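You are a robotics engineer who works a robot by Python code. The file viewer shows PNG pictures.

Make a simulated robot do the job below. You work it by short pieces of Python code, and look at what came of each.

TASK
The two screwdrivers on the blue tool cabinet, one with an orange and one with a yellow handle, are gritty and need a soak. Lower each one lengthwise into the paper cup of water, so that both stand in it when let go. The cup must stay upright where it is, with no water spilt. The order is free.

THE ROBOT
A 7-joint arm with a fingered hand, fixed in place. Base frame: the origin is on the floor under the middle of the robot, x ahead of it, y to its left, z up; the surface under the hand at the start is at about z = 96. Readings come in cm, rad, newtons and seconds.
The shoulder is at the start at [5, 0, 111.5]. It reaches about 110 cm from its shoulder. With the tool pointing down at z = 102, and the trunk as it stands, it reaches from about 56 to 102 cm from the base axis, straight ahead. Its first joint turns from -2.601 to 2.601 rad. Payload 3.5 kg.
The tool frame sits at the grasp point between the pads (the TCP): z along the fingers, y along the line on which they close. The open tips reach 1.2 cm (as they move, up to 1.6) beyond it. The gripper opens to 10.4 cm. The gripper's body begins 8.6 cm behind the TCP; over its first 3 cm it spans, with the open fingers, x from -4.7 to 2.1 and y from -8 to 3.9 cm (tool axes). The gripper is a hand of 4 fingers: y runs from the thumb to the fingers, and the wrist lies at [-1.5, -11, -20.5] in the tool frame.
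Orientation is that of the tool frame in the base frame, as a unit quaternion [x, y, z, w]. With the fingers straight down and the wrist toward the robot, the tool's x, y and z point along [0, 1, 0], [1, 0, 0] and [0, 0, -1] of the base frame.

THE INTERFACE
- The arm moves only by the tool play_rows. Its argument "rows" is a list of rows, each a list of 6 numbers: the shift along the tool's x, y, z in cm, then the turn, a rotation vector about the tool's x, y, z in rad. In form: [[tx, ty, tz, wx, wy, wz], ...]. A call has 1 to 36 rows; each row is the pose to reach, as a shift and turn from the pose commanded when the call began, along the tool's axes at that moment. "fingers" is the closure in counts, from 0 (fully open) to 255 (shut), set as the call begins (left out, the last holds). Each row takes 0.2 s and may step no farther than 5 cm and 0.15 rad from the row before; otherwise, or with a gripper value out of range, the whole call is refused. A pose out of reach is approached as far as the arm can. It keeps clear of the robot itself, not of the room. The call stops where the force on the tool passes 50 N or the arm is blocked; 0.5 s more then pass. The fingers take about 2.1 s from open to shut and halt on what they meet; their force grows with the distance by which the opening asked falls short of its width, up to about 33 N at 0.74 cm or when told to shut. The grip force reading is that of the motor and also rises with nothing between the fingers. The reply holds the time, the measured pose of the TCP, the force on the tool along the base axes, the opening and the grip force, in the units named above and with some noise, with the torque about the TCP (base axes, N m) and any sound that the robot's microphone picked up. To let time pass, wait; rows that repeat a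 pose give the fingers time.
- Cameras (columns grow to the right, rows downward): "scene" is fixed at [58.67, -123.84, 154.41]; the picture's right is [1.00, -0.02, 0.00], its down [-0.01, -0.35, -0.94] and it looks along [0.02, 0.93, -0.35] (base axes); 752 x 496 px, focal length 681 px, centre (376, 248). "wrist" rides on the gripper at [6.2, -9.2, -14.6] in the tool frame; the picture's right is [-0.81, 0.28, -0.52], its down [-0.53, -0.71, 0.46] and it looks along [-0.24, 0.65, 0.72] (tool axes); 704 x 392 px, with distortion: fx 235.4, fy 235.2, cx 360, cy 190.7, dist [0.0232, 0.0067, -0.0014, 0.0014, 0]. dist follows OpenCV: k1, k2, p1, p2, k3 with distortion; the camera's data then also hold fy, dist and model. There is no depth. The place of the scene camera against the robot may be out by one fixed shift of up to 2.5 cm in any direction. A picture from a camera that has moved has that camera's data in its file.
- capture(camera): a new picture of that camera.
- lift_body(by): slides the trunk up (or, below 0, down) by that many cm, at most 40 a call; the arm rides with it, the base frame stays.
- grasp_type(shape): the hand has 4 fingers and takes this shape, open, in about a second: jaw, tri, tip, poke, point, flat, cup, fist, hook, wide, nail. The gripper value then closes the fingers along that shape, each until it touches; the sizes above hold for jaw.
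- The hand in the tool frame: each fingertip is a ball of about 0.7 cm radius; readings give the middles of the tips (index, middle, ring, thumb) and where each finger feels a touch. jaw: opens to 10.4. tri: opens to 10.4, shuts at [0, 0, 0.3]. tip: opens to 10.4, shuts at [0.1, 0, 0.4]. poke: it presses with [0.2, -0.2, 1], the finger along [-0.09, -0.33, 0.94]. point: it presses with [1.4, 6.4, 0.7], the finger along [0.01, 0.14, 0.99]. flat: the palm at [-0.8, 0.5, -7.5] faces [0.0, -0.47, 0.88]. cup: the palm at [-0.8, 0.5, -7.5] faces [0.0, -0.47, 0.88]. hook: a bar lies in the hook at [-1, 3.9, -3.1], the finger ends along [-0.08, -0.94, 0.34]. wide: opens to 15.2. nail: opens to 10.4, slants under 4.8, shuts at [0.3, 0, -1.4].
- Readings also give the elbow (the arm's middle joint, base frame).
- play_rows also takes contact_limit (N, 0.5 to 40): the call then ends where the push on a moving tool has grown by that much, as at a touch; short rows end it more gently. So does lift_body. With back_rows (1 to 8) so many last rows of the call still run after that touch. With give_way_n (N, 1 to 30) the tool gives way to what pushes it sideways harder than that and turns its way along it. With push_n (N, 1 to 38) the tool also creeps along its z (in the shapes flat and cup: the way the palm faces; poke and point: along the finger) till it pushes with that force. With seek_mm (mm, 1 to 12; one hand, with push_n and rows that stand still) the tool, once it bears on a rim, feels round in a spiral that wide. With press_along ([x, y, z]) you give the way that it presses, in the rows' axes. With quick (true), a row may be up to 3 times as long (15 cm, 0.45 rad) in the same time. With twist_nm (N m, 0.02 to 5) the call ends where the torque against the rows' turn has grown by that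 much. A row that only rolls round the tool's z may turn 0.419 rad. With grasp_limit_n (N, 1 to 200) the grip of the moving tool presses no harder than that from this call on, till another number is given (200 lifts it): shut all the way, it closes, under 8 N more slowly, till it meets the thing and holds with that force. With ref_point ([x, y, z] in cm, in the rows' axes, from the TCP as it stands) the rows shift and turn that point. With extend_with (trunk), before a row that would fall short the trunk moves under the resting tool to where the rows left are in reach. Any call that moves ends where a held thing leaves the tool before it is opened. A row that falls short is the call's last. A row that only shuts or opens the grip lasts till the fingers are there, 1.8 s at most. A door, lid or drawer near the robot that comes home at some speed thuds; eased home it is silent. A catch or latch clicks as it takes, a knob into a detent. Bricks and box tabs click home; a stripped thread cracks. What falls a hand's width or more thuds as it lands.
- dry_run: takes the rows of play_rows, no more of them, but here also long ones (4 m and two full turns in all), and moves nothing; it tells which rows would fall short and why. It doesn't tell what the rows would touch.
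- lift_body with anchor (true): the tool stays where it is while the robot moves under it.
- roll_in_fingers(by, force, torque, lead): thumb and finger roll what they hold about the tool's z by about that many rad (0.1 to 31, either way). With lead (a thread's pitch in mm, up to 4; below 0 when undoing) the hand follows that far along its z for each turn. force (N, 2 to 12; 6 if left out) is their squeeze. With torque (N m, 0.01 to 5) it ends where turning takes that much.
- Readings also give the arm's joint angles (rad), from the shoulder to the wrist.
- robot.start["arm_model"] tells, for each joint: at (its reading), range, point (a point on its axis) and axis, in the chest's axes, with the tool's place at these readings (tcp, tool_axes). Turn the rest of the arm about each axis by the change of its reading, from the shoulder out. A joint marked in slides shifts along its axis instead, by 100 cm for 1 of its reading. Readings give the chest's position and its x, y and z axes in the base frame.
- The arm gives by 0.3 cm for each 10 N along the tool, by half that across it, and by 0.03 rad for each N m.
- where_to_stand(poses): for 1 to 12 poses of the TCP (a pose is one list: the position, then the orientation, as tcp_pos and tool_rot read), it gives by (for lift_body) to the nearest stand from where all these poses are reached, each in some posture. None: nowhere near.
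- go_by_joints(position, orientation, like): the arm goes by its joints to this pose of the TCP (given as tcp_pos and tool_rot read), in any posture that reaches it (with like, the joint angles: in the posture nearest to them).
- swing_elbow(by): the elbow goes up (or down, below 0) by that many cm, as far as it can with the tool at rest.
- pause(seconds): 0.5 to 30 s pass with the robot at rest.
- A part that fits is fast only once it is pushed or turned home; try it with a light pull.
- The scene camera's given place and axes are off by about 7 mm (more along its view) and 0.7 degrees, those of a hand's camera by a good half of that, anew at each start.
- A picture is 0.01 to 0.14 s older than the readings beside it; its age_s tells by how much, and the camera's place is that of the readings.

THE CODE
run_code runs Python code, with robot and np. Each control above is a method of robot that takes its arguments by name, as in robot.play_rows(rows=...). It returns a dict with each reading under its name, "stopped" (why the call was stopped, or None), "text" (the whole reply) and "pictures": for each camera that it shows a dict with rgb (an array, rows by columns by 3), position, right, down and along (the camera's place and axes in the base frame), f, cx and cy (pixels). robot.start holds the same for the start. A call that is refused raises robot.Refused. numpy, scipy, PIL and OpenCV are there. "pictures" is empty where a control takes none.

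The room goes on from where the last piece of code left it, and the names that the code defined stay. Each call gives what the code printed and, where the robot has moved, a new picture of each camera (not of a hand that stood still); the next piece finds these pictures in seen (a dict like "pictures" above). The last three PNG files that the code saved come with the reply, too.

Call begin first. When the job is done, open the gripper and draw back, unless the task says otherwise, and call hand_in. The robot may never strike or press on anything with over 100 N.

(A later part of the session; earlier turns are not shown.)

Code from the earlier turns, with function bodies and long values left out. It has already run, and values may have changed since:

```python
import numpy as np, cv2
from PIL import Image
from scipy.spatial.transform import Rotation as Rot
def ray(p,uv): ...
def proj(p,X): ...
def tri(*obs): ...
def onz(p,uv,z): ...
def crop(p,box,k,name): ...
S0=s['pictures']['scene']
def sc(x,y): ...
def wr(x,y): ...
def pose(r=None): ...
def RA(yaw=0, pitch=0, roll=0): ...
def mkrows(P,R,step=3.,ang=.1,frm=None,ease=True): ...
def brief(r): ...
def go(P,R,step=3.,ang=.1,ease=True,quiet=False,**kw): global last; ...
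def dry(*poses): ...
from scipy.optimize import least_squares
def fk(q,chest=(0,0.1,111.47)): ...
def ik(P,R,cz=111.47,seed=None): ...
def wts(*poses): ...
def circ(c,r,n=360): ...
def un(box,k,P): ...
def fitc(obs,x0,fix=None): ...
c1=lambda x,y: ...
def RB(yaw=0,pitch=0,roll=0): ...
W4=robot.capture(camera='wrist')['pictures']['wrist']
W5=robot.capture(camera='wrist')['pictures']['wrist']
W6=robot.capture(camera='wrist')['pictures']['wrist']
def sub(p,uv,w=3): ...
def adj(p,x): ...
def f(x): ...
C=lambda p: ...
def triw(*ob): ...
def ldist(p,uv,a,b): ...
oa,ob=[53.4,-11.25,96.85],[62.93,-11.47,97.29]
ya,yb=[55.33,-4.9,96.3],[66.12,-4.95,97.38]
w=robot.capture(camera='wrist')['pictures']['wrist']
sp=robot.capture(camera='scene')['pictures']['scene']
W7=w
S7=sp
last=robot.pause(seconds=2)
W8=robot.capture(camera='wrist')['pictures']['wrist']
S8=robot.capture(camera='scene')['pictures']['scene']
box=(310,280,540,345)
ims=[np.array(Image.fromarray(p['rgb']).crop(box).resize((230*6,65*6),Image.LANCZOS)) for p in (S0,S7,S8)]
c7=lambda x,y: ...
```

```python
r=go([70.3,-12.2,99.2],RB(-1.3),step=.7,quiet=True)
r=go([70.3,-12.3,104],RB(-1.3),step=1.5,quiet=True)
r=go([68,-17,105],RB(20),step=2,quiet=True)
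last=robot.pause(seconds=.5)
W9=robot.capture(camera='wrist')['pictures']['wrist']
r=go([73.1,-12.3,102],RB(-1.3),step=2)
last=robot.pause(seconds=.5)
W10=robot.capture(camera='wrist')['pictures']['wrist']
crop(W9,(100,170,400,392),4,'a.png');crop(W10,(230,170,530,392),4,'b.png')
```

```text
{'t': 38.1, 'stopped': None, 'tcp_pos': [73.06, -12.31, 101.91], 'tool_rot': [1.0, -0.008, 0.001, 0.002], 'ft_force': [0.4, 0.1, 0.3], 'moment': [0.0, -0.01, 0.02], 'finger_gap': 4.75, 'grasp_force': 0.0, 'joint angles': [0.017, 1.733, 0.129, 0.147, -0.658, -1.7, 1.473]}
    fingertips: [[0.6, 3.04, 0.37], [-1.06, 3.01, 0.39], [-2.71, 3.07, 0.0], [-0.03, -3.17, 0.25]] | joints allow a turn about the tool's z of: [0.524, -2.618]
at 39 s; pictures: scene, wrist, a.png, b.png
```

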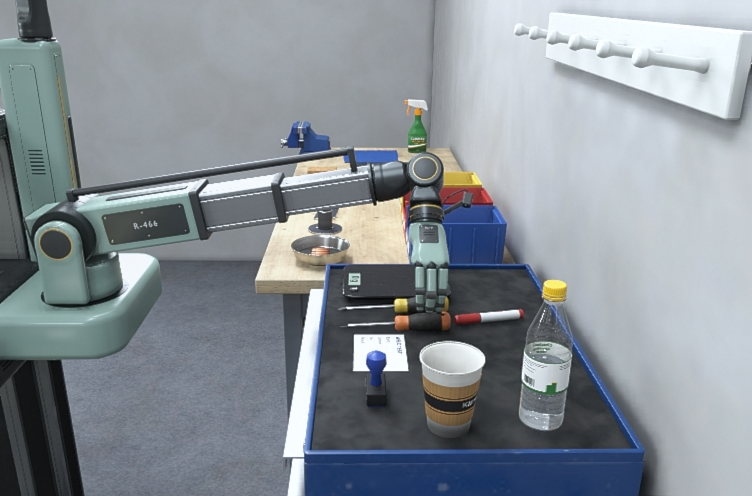

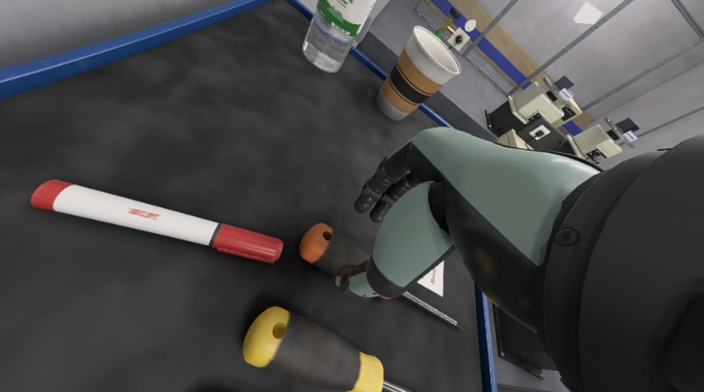

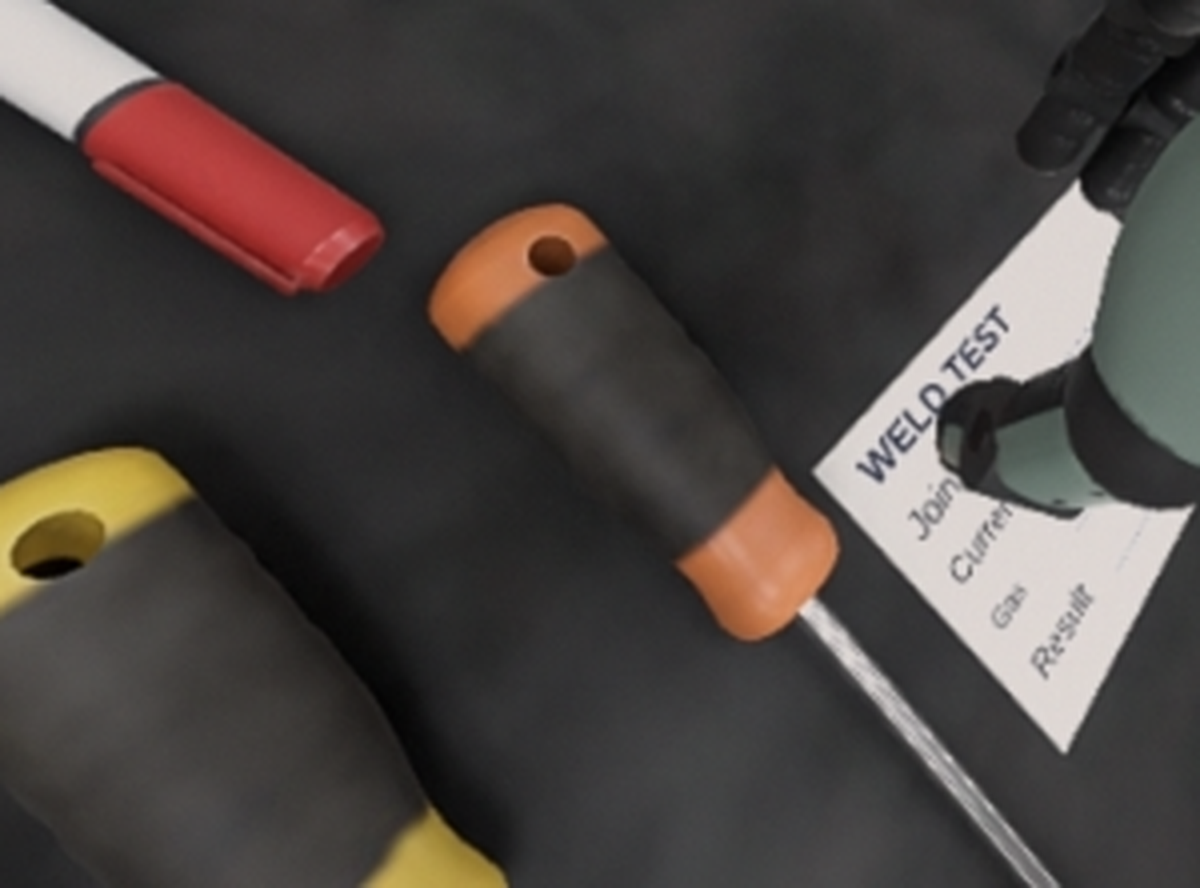

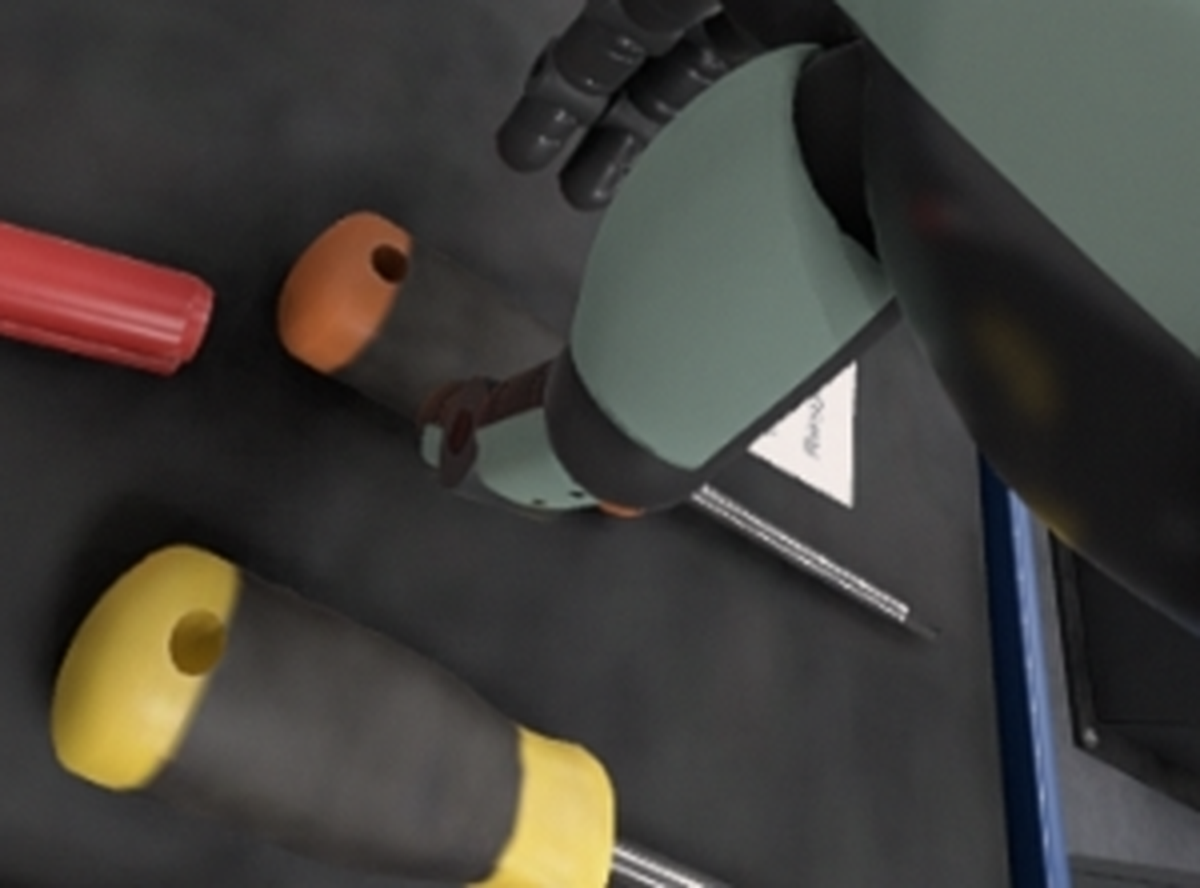

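```python
c9=lambda x,y:(100+x/4-.5,170+y/4-.5);c10=lambda x,y:(230+x/4-.5,170+y/4-.5)
print('hole',triw((W7,c7(355,211)),(W9,c9(551,256)),(W10,c10(389,263))))
print('yhole',triw((W7,c7(105,610)),(W9,c9(58,545)),(W10,c10(198,642)),(W4,wr(306,340)),(W6,wr(444,598))))
print('C',triw((W7,c7(884,535)),(W9,c9(1066,754)),(W10,c10(854,509))))
edges=[(W9,c9,(610,245),(463,351)),(W9,c9,(777,467),(677,563)),(W10,c10,(411,235),(329,374)),(W7,c7,(383,199),(287,343))]
shaft=[(W9,c9(807,603)),(W9,c9(1035,880)),(W10,c10(700,490)),(W10,c10(905,614)),(W7,c7(780,540)),(W7,c7(945,645))]
def f(x):
    a=[56,x[0],x[1]];b=[75,x[2],x[3]];out=[]
    def ld(p,uv):
        o,v=ray(C(p),uv);d=np.array(b)-a;n=np.cross(v,d);return (o-a)@n/np.linalg.norm(n)
    for p,c,u1,u2 in edges: out.append((ld(p,c(*u1))+ld(p,c(*u2)))/2)
    for p,uv in shaft: out.append(ld(p,uv))
    return out
o=least_squares(f,[-12,96.9,-12.4,97.6]);print(o.x.round(2),o.fun.round(2))
a=[56,o.x[0],o.x[1]];b=[75,o.x[2],o.x[3]]
print('tip',ldist(C(W10),c10(940,636),a,b),ldist(C(W7),c7(983,668),a,b),'junction',ldist(C(W9),c9(807,603),a,b),'end',ldist(C(W9),c9(480,235),a,b))
```

```text
hole (array([ 74.7 , -12.54,  99.28]), [0.01, 0.07, 0.08])
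yhole (array([75.24, -5.29, 99.18]), [0.02, 0.08, 0.11, 0.07, 0.1])
C (array([ 58.59, -14.41,  96.27]), [0.05, 0.11, 0.11])
[-12.1   96.81 -12.53  97.32] [-0.01  0.01 -0.06  0.01  0.05 -0.01  0.02 -0.07  0.06 -0.  ]
tip (-0.1, [55.8, -12.1, 96.8]) (0.0, [56.0, -12.1, 96.81]) junction (0.05, [65.85, -12.32, 97.07]) end (-0.11, [76.34, -12.56, 97.35])
at 39 s; pictures: none, as the robot has not moved
```

```python
r=go([73.1,-12.45,98.3],RB(-1.3),step=.5,ease=False,contact_limit=4)
r=go([73.1,-12.45,96.6],RB(-1.3),step=.1,ease=False,contact_limit=3)
last=robot.pause(seconds=.6);brief(last)
w=robot.capture(camera='wrist')['pictures']['wrist'];crop(w,(230,140,490,392),4,'a.png')
```

```text
{'t': 40.7, 'stopped': None, 'tcp_pos': [72.99, -12.36, 98.48], 'tool_rot': [1.0, -0.013, 0.001, -0.001], 'ft_force': [-0.7, -0.2, -1.1], 'moment': [0.01, 0.01, -0.01], 'finger_gap': 4.75, 'grasp_force': 0.1, 'joint angles': [0.021, 1.684, 0.127, 0.145, -0.646, -1.663, 1.508]}
    fingertips: [[0.6, 3.04, 0.37], [-1.06, 3.01, 0.39], [-2.71, 3.07, 0.0], [-0.03, -3.17, 0.25]] | joints allow a turn about the tool's z of: [0.524, -3.491]
{'t': 44.4, 'stopped': "stopped in row 16: the force on the tool changed by as much as was asked; the commanded pose now lies on the row's line, as far along as the tool got", 'tcp_pos': [72.95, -12.27, 97.24], 'tool_rot': [1.0, -0.013, -0.003, -0.001], 'ft_force': [0.2, -0.3, 2.3], 'moment': [-0.06, -0.04, 0.01], 'finger_gap': 4.76, 'grasp_force': 0.1, 'joint angles': [0.021, 1.665, 0.127, 0.145, -0.646, -1.655, 1.513]}
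    fingertips: [[0.56, 3.08, 0.44], [-1.06, 3.01, 0.39], [-2.71, 3.07, 0.0], [-0.01, -3.12, 0.31]] | touch: [[0.95, 3.15, 1.23], -, -, -] | joints allow a turn about the tool's z of: [0.524, -3.491] | stopped in row 16: the force on the tool changed by as much as was asked; the commanded pose now lies on the row's line, as far along as the tool got
{'t': 45.0, 'stopped': None, 'tcp_pos': [73.1, -12.45, 97.35], 'tool_rot': [1.0, -0.013, -0.003, 0.0], 'ft_force': [-0.5, -1.4, 2.3], 'moment': [-0.08, -0.06, -0.02], 'finger_gap': 4.62, 'grasp_force': 0.1, 'joint angles': [0.019, 1.667, 0.127, 0.145, -0.648, -1.655, 1.515]}
    mean force: [0.14, 0.18, 2.88] | fingertips: [[0.65, 3.05, 0.52], [-1.06, 3.01, 0.39], [-2.71, 3.07, 0.0], [-0.01, -3.12, 0.31]] | touch: [[0.97, 3.32, 1.2], -, -, -]
at 45 s; pictures: scene, wrist, a.png
```

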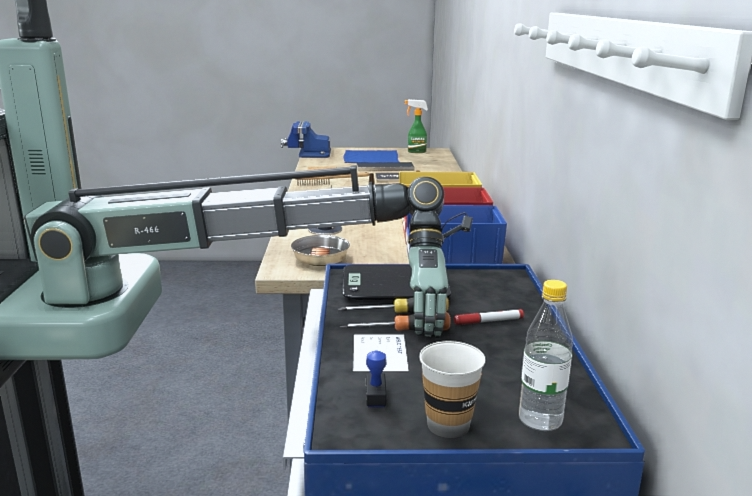

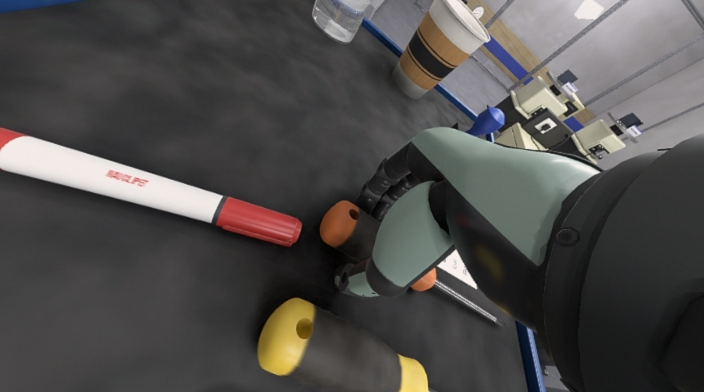

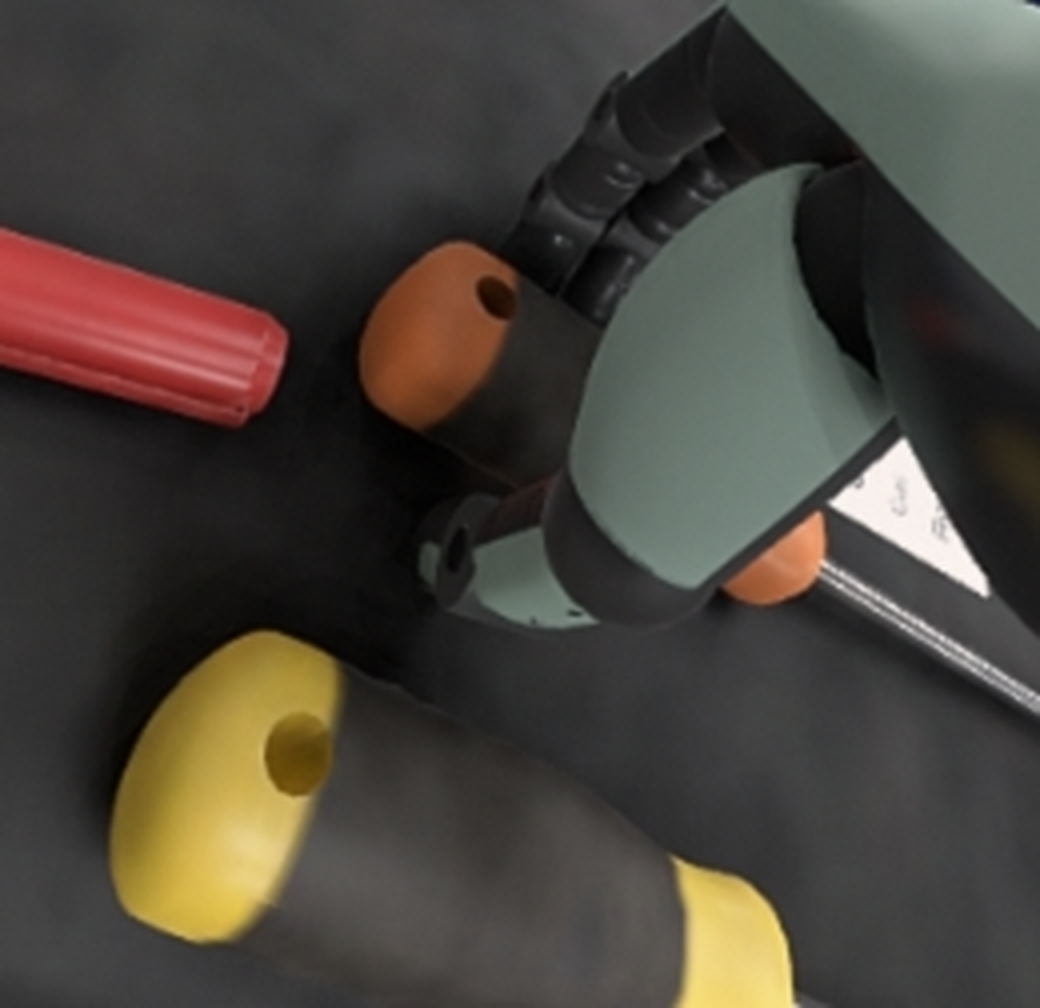

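```python
r=go([73.1,-12.45,97.75],RB(-1.3),step=.3,ease=False)
last=robot.play_rows(rows=[[0]*6]*6,fingers=255,grasp_limit_n=22);brief(last)
last=robot.pause(seconds=.8);brief(last)
w=robot.capture(camera='wrist')['pictures']['wrist'];crop(w,(270,150,550,392),4,'a.png')
```

```text
{'t': 46.1, 'stopped': None, 'tcp_pos': [72.99, -12.4, 97.51], 'tool_rot': [1.0, -0.008, 0.001, -0.001], 'ft_force': [-0.4, -0.8, -0.4], 'moment': [0.01, 0.0, -0.02], 'finger_gap': 4.72, 'grasp_force': 0.1, 'joint angles': [0.023, 1.67, 0.127, 0.143, -0.646, -1.646, 1.508]}
    fingertips: [[0.62, 3.13, 0.4], [-1.06, 3.01, 0.39], [-2.71, 3.07, 0.0], [-0.01, -3.12, 0.31]] | joints allow a turn about the tool's z of: [0.524, -3.491]
{'t': 48.0, 'stopped': None, 'tcp_pos': [73.0, -12.4, 97.51], 'tool_rot': [1.0, -0.008, 0.001, -0.001], 'ft_force': [-0.4, -0.2, -1.6], 'moment': [0.01, 0.01, 0.04], 'finger_gap': 2.42, 'grasp_force': 22.1, 'joint angles': [0.023, 1.67, 0.127, 0.143, -0.646, -1.646, 1.508]}
    mean force: [0.01, -0.31, 0.25] | fingertips: [[0.62, 2.04, 0.44], [-1.16, 1.96, 0.44], [-2.82, 1.81, 0.0], [0.21, -2.16, 0.33]] | touch: [[0.54, 1.5, 0.26], [-0.98, 1.36, 0.28], [-2.67, 1.21, -0.16], [0.16, -1.66, 0.39]] | joints allow a turn about the tool's z of: [0.524, -3.491]
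{'t': 48.8, 'stopped': None, 'tcp_pos': [73.0, -12.4, 97.51], 'tool_rot': [1.0, -0.008, 0.001, -0.001], 'ft_force': [0.1, -0.4, -0.5], 'moment': [-0.01, 0.02, -0.01], 'finger_gap': 2.42, 'grasp_force': 21.9, 'joint angles': [0.021, 1.67, 0.127, 0.143, -0.646, -1.646, 1.508]}
    mean force: [-0.31, -0.19, -0.25] | fingertips: [[0.62, 2.04, 0.44], [-1.16, 1.96, 0.44], [-2.72, 1.77, 0.0], [0.21, -2.16, 0.33]] | touch: [[0.57, 1.48, 0.24], [-1.0, 1.37, 0.32], [-2.72, 1.29, -0.04], [0.13, -1.69, 0.42]]
at 49 s; pictures: scene, wrist, a.png
```

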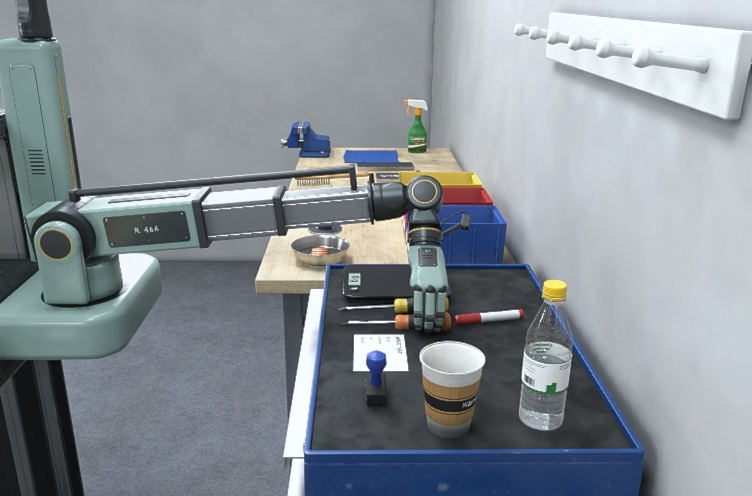

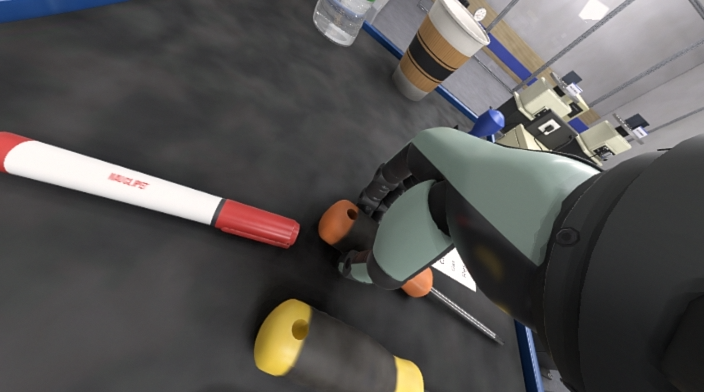

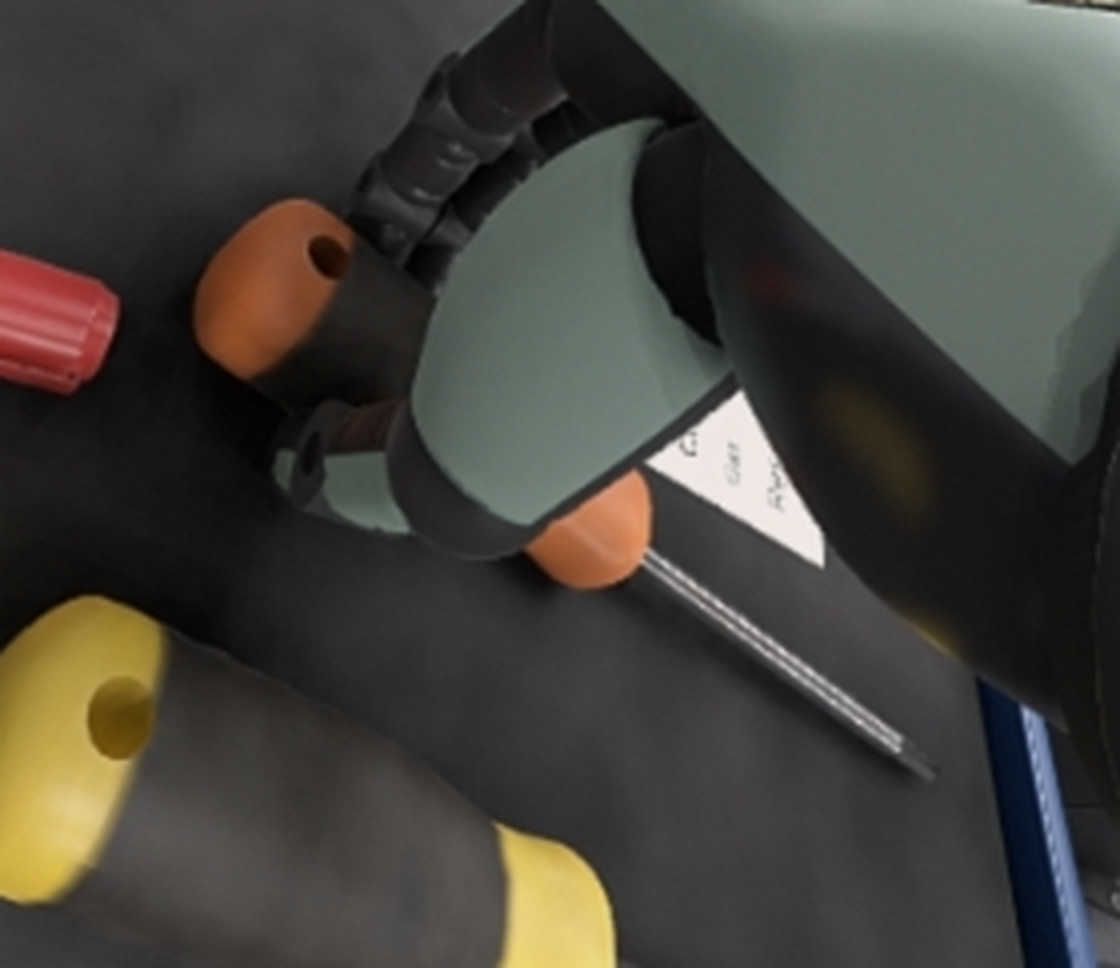

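```python
G0=w
r=go([73.0,-12.4,101],RB(-1.0),step=.6,quiet=True)
r=go([72.0,-12.4,108],RB(-1.0),step=1.2)
last=robot.pause(seconds=3);brief(last)
G1=robot.capture(camera='wrist')['pictures']['wrist'];crop(G1,(270,150,550,392),4,'a.png')
SG1=robot.capture(camera='scene')['pictures']['scene'];crop(SG1,(310,200,490,340),6,'b.png')
```

```text
{'t': 53.0, 'stopped': None, 'tcp_pos': [72.01, -12.5, 108.01], 'tool_rot': [1.0, -0.013, -0.001, 0.0], 'ft_force': [0.6, 0.2, -0.9], 'moment': [-0.05, -0.07, 0.03], 'finger_gap': 2.34, 'grasp_force': 22.3, 'joint angles': [0.023, 1.824, 0.133, 0.148, -0.66, -1.777, 1.415]}
    fingertips: [[0.51, 1.97, 0.36], [-1.09, 1.84, 0.33], [-2.73, 1.83, -0.01], [-0.04, -2.19, 0.34]] | touch: [[0.52, 1.47, 0.28], [-1.03, 1.51, 0.25], [-2.72, 1.41, -0.01], [0.02, -1.73, 0.4]] | joints allow a turn about the tool's z of: [0.349, -2.443]
{'t': 56.0, 'stopped': None, 'tcp_pos': [72.0, -12.5, 107.99], 'tool_rot': [1.0, -0.013, -0.001, 0.0], 'ft_force': [0.6, 0.7, -0.8], 'moment': [0.0, -0.06, 0.02], 'finger_gap': 2.34, 'grasp_force': 22.0, 'joint angles': [0.023, 1.824, 0.133, 0.148, -0.66, -1.777, 1.415]}
    mean force: [-0.04, -0.08, -0.74] | fingertips: [[0.51, 1.97, 0.36], [-1.09, 1.84, 0.33], [-2.73, 1.83, -0.01], [-0.04, -2.19, 0.34]] | touch: [[0.51, 1.58, 0.31], [-1.06, 1.41, 0.38], [-2.76, 1.45, -0.11], [-0.01, -1.85, 0.44]]
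at 56 s; pictures: scene, wrist, a.png, b.png
```

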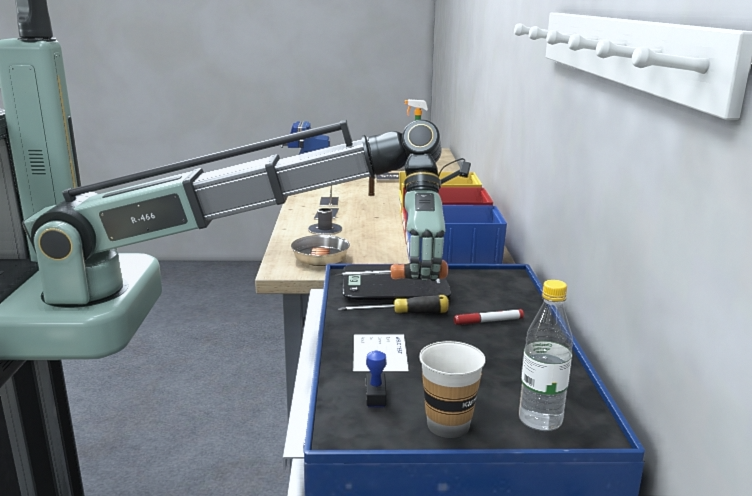

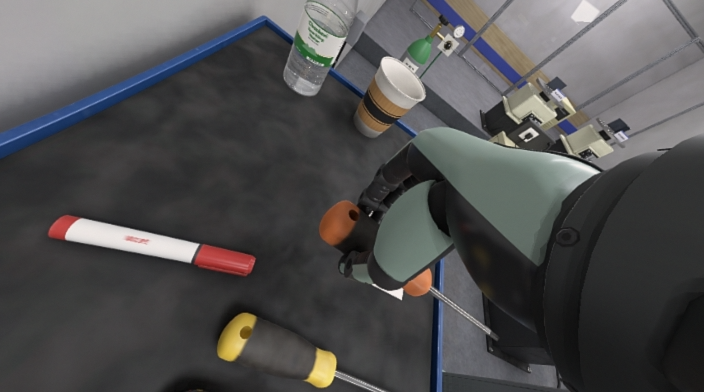

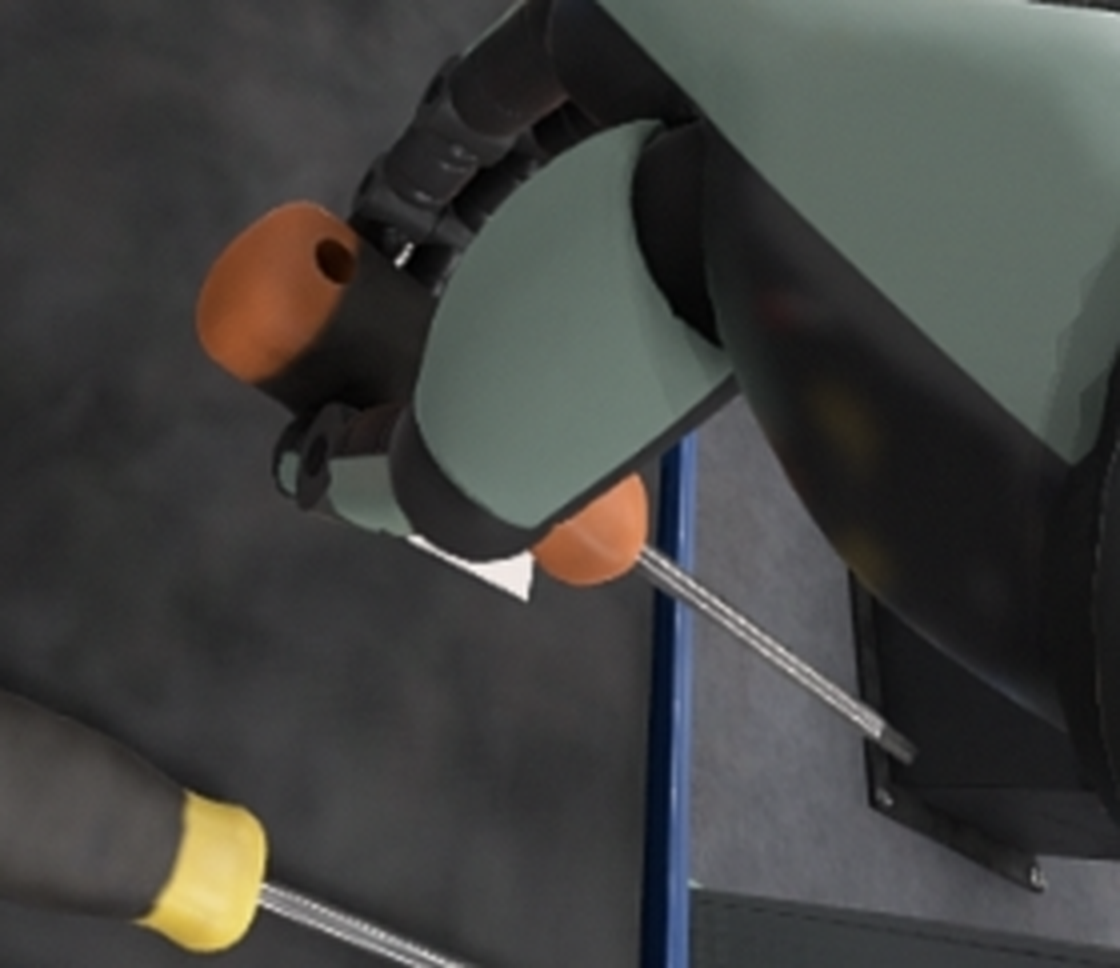

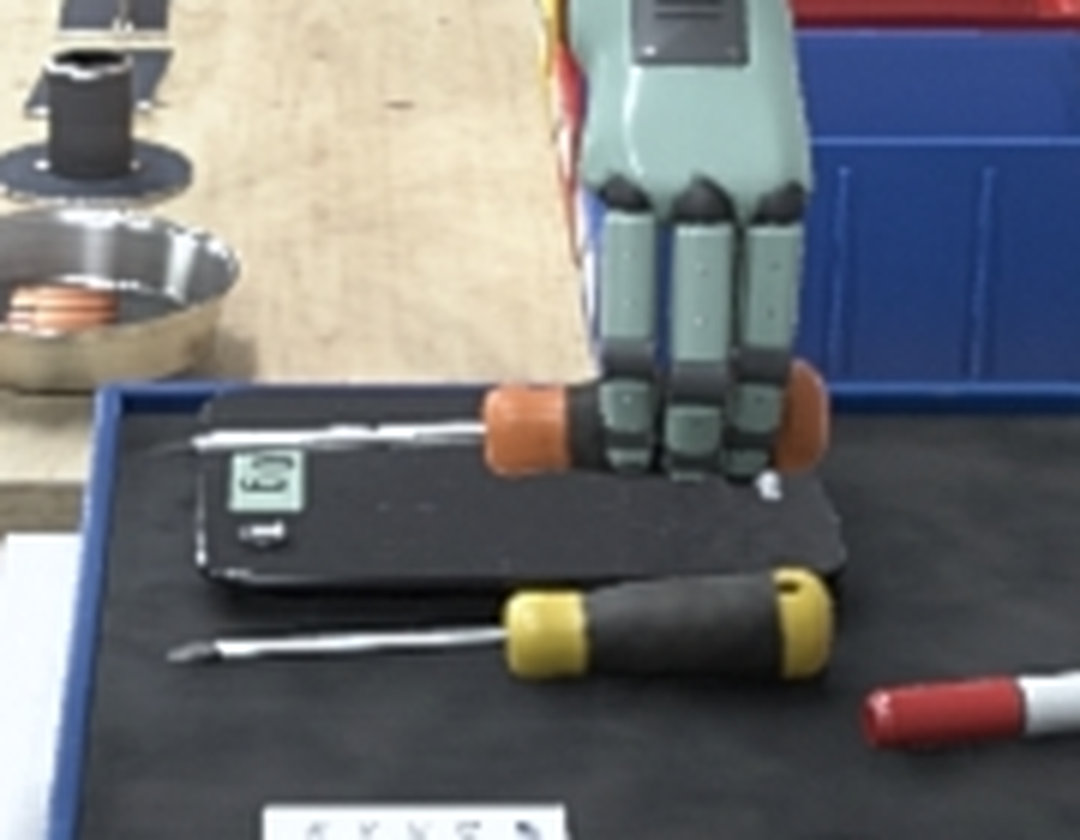

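```python
cup=np.array([72.1,-42.5])
def RL(th,lam,psi):
    ax=np.array([-np.sin(np.radians(th)),np.cos(np.radians(th)),0])
    return Rot.from_rotvec(ax*np.radians(lam))*RB(psi,90)
def U(th,lam):
    t,l=np.radians([th,lam]);return np.array([np.sin(l)*np.cos(t),np.sin(l)*np.sin(t),np.cos(l)])
for cz in (111.5,):
  for psi in (20,10,0,-10,-20,-30,-45,-60):
    for d in (20,0,-45,-70,-90):
        th=psi+d;out=[]
        for lam,up in ((10,12),(20,6),(28,0)):
            tip=np.r_[cup-2.6*U(th,90)[:2],96.7+up];P=tip+17.1*U(th,lam);R=RL(th,lam,psi)
            out.append(ik(P,R,cz,seed=np.array([.4,1.6,.1,-1.,-.8,2.3]))[0][3:].tolist())
        print(psi,th,out,'wrist',(P+R.apply([-1.5,-11,-20.5])).round(0))
```

```text
20 40 [[-2.24, 0.54, 3.7], [-2.39, 0.5, 3.66], [-2.51, 0.45, 3.64]] wrist [ 54. -35. 118.]
20 20 [[-2.32, 0.58, 3.81], [0.62, -0.59, 0.72], [0.46, -0.58, 0.76]] wrist [ 56. -37. 120.]
20 -25 [[0.79, -0.61, 0.82], [0.65, -0.69, 0.95], [0.56, -0.74, 1.01]] wrist [ 56. -42. 121.]
20 -50 [[0.85, -0.59, 0.84], [0.78, -0.66, 0.96], [0.75, -0.71, 1.03]] wrist [ 53. -44. 119.]
20 -70 [[-2.21, 0.56, 3.95], [0.94, -0.6, 0.9], [0.97, -0.63, 0.94]] wrist [ 51. -45. 116.]
10 30 [[0.48, -0.4, 0.96], [0.28, -0.39, 0.99], [0.1, -0.36, 1.05]] wrist [ 56. -32. 118.]
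10 10 [[0.42, -0.45, 1.06], [0.23, -0.5, 1.12], [0.09, -0.52, 1.17]] wrist [ 57. -34. 120.]
10 -35 [[0.42, -0.49, 1.19], [0.34, -0.59, 1.27], [0.3, -0.66, 1.31]] wrist [ 56. -39. 121.]
10 -60 [[0.47, -0.46, 1.21], [0.47, -0.54, 1.28], [0.5, -0.59, 1.31]] wrist [ 53. -41. 119.]
10 -80 [[0.54, -0.41, 1.19], [0.62, -0.45, 1.23], [0.72, -0.47, 1.22]] wrist [ 51. -41. 116.]
0 20 [[-0.18, -0.36, 1.6], [-0.34, -0.4, 1.61], [-0.49, -0.41, 1.65]] wrist [ 58. -29. 118.]
0 0 [[-0.15, -0.42, 1.61], [-0.24, -0.5, 1.6], [-0.32, -0.55, 1.6]] wrist [ 59. -32. 120.]
0 -45 [[-0.11, -0.46, 1.7], [-0.05, -0.57, 1.67], [-0.02, -0.63, 1.66]] wrist [ 57. -37. 121.]
0 -70 [[-0.1, -0.42, 1.76], [0.03, -0.49, 1.73], [0.13, -0.52, 1.71]] wrist [ 54. -38. 119.]
0 -90 [[-0.11, -0.36, 1.82], [0.07, -0.37, 1.78], [0.25, -0.37, 1.72]] wrist [ 52. -38. 116.]
-10 10 [[-0.73, -0.47, 2.13], [-0.78, -0.52, 2.06], [-0.86, -0.55, 2.04]] wrist [ 60. -27. 118.]
-10 -10 [[-0.65, -0.52, 2.1], [-0.63, -0.6, 1.99], [-0.64, -0.65, 1.95]] wrist [ 61. -29. 120.]
-10 -55 [[-0.59, -0.54, 2.17], [-0.43, -0.62, 2.07], [-0.33, -0.67, 2.02]] wrist [ 58. -34. 121.]
-10 -80 [[-0.62, -0.5, 2.27], [-0.42, -0.53, 2.2], [-0.28, -0.54, 2.15]] wrist [ 55. -35. 119.]
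-10 -100 [[-0.69, -0.45, 2.38], [-0.52, -0.43, 2.38], [-0.37, -0.38, 2.36]] wrist [ 53. -34. 116.]
-20 0 [[-1.04, -0.65, 2.41], [-1.03, -0.7, 2.31], [-1.05, -0.73, 2.26]] wrist [ 63. -25. 118.]
-20 -20 [[-0.96, -0.68, 2.39], [-0.88, -0.75, 2.26], [-0.85, -0.79, 2.19]] wrist [ 63. -28. 120.]
-20 -65 [[-0.9, -0.69, 2.47], [-0.71, -0.74, 2.37], [-0.59, -0.77, 2.31]] wrist [ 60. -32. 121.]
-20 -90 [[-0.94, -0.67, 2.58], [-0.75, -0.66, 2.54], [-0.61, -0.64, 2.52]] wrist [ 57. -32. 119.]
-20 -110 [[-1.02, -0.63, 2.69], [-0.89, -0.58, 2.75], [-0.8, -0.52, 2.82]] wrist [ 55. -31. 116.]
-30 -10 [[-1.21, -0.85, 2.57], [-1.17, -0.89, 2.45], [-1.16, -0.92, 2.39]] wrist [ 66. -24. 118.]
-30 -30 [[-1.15, -0.87, 2.56], [-1.04, -0.92, 2.43], [-0.98, -0.96, 2.36]] wrist [ 66. -26. 120.]
-30 -75 [[-1.09, -0.88, 2.65], [-0.91, -0.9, 2.58], [-0.77, -0.9, 2.54]] wrist [ 62. -30. 121.]
-30 -100 [[-1.13, -0.86, 2.75], [-0.96, -0.83, 2.76], [-0.83, -0.79, 2.78]] wrist [ 59. -29. 119.]
-30 -120 [[-1.2, -0.83, 2.85], [-1.09, -0.78, 2.96], [-1.03, -0.71, 3.07]] wrist [ 57. -28. 116.]
-45 -25 [[-1.36, -1.15, 2.69], [-1.29, -1.18, 2.58], [-1.25, -1.19, 2.52]] wrist [ 71. -23. 118.]
-45 -45 [[-1.31, -1.17, 2.7], [-1.19, -1.19, 2.6], [-1.1, -1.21, 2.54]] wrist [ 70. -25. 120.]
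-45 -90 [[-1.26, -1.17, 2.81], [-1.09, -1.16, 2.79], [-0.95, -1.14, 2.79]] wrist [ 65. -28. 121.]
-45 -115 [[-1.3, -1.15, 2.9], [-1.14, -1.11, 2.97], [-1.03, -1.06, 3.03]] wrist [ 63. -26. 119.]
-45 -135 [[-1.35, -1.14, 2.98], [-1.25, -1.08, 3.13], [-1.19, -1.01, 3.27]] wrist [ 61. -24. 116.]
-60 -40 [[-1.44, -1.44, 2.76], [-1.36, -1.45, 2.67], [-1.3, -1.46, 2.61]] wrist [ 76. -23. 118.]
-60 -60 [[-1.4, -1.45, 2.79], [-1.27, -1.46, 2.71], [-1.17, -1.46, 2.66]] wrist [ 75. -25. 120.]
-60 -105 [[-1.36, -1.45, 2.91], [-1.18, -1.43, 2.93], [-1.04, -1.39, 2.96]] wrist [ 69. -26. 121.]
-60 -130 [[-1.39, -1.44, 2.99], [-1.24, -1.39, 3.1], [-1.12, -1.33, 3.2]] wrist [ 67. -24. 119.]
-60 -150 [[-1.43, -1.43, 3.06], [-1.33, -1.38, 3.24], [-1.26, -1.32, 3.4]] wrist [ 66. -22. 116.]
at 56 s; pictures: none, as the robot has not moved
```

```python
dry(([71,-16,118],RB(5,45)),([73,-24,128],RL(35,15,10)),([74,-41,128],RL(35,15,10)))
r=go([71,-16,118],RB(5,45),step=2,ang=.07,quiet=True)
r=go([73,-26,127],RL(35,15,10),step=2,ang=.07)
last=robot.pause(seconds=1);brief(last)
G2=robot.capture(camera='wrist')['pictures']['wrist'];crop(G2,(270,150,550,392),4,'a.png')
SG2=robot.capture(camera='scene')['pictures']['scene'];crop(SG2,(350,130,530,310),6,'b.png');PG2=pose()
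```

```text
every row is in reach
fingertips at the last pose, as now bent (base frame): [[75.0, -42.6, 128.5], [74.7, -42.8, 127.0], [74.0, -43.1, 125.5], [74.1, -38.7, 127.6]]
{'t': 62.9, 'stopped': None, 'tcp_pos': [73.07, -26.1, 126.97], 'tool_rot': [0.778, 0.108, 0.619, -0.018], 'ft_force': [0.1, -0.5, -0.5], 'moment': [0.02, -0.02, -0.02], 'finger_gap': 2.32, 'grasp_force': 22.4, 'joint angles': [0.387, 1.916, 0.056, 0.072, -0.202, -0.478, 1.534]}
    fingertips: [[0.63, 1.87, 0.35], [-1.27, 1.83, 0.42], [-2.73, 1.83, -0.01], [-0.07, -2.17, 0.3]] | touch: [[0.61, 1.49, 0.31], [-1.16, 1.51, 0.21], [-2.65, 1.42, 0.04], [-0.19, -1.73, 0.31]] | joints allow a turn about the tool's z of: [2.269, -0.349]
{'t': 63.9, 'stopped': None, 'tcp_pos': [73.07, -26.1, 126.97], 'tool_rot': [0.778, 0.108, 0.619, -0.018], 'ft_force': [0.2, -0.5, 0.3], 'moment': [0.0, 0.0, 0.01], 'finger_gap': 2.32, 'grasp_force': 21.9, 'joint angles': [0.387, 1.916, 0.056, 0.072, -0.204, -0.478, 1.536]}
    mean force: [0.05, -0.07, -0.68] | fingertips: [[0.61, 1.87, 0.36], [-1.27, 1.83, 0.42], [-2.67, 1.85, 0.04], [-0.07, -2.17, 0.3]] | touch: [[0.54, 1.49, 0.35], [-1.1, 1.42, 0.34], [-2.79, 1.42, -0.01], [-0.12, -1.8, 0.27]]
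at 64 s; pictures: scene, wrist, a.png, b.png
```

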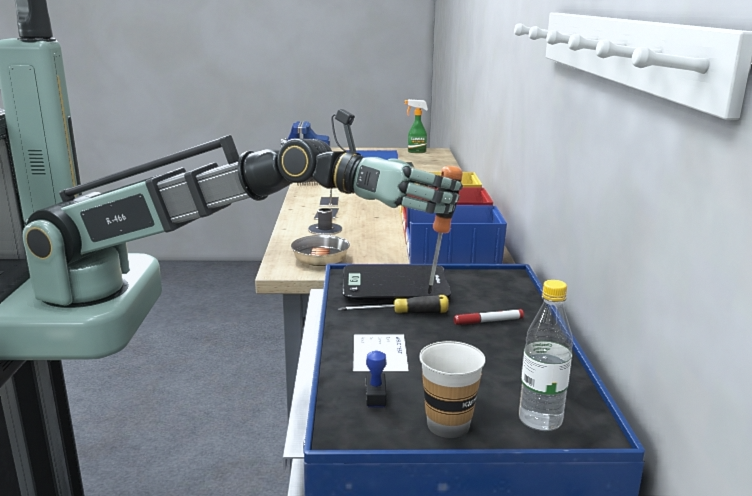

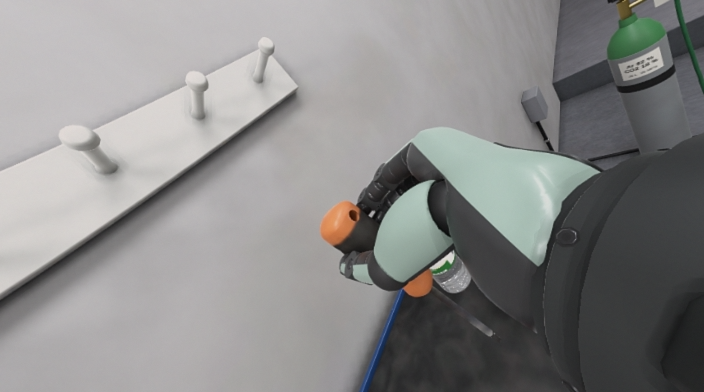

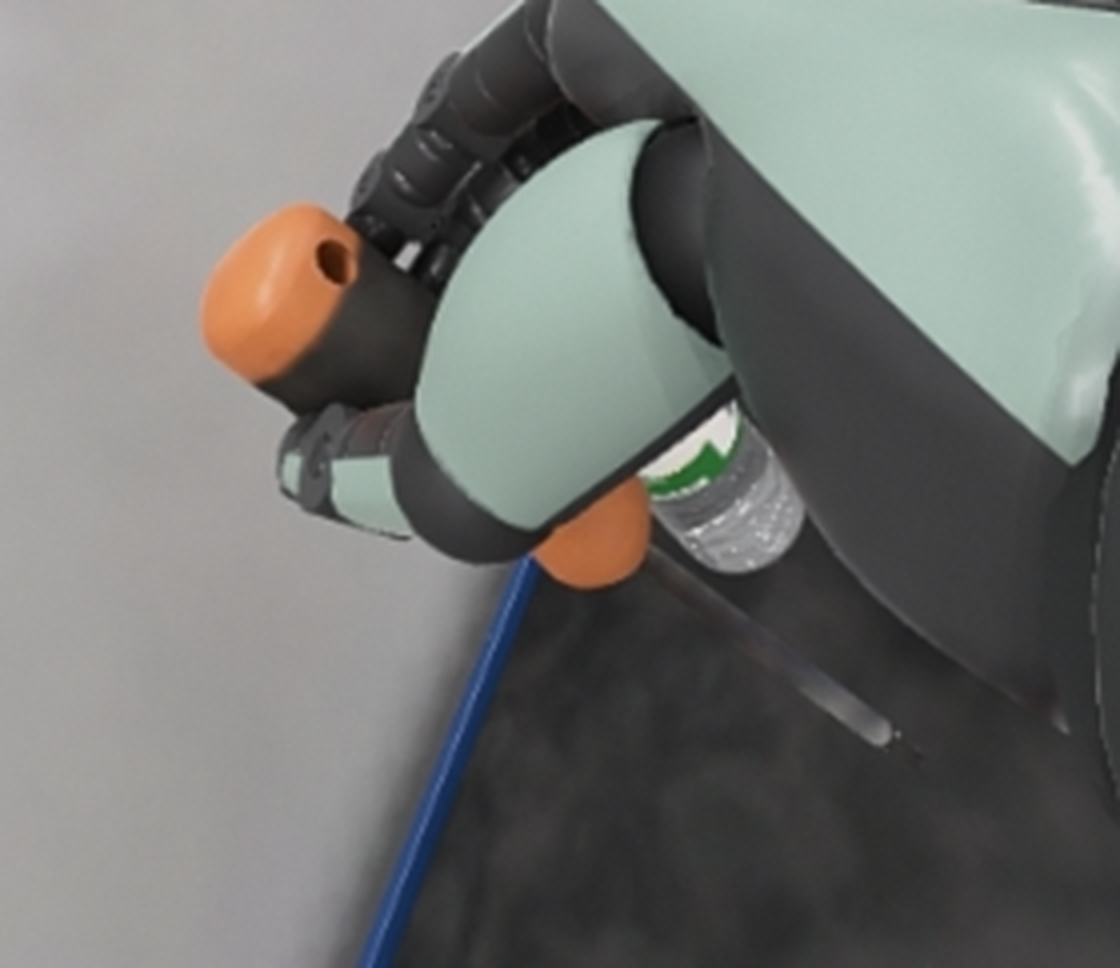

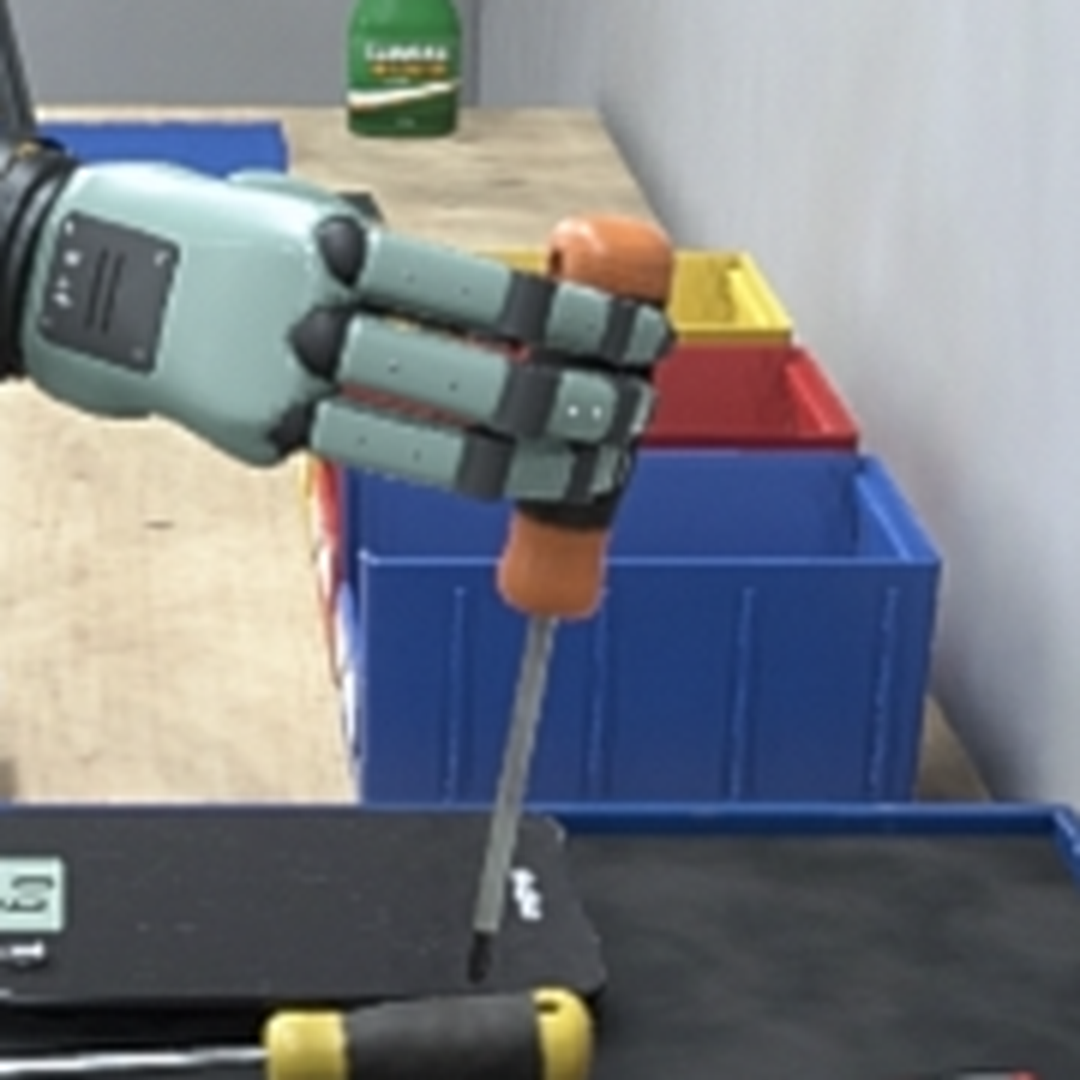

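```python
r=go([75.2,-39.8,127],RL(35,15,10),step=2,ang=.07)
last=robot.pause(seconds=1)
G3=robot.capture(camera='wrist')['pictures']['wrist'];crop(G3,(400,240,580,392),6,'a.png')
SG3=robot.capture(camera='scene')['pictures']['scene'];crop(SG3,(390,260,520,445),6,'b.png');PG3=pose()
```

```text
{'t': 67.1, 'stopped': None, 'tcp_pos': [75.21, -39.51, 127.29], 'tool_rot': [0.778, 0.107, 0.619, -0.013], 'ft_force': [-0.4, -0.4, -0.8], 'moment': [0.02, -0.01, -0.02], 'finger_gap': 2.32, 'grasp_force': 22.6, 'joint angles': [0.588, 1.873, 0.096, 0.11, 0.236, -0.435, 1.11]}
    fingertips: [[0.73, 1.89, 0.4], [-1.27, 1.83, 0.42], [-2.67, 1.85, 0.04], [-0.07, -2.17, 0.3]] | touch: [[0.64, 1.48, 0.27], [-1.19, 1.43, 0.29], [-2.67, 1.31, -0.01], [-0.13, -1.67, 0.31]] | joints allow a turn about the tool's z of: [2.443, -0.175]
at 68 s; pictures: scene, wrist, a.png, b.png
```

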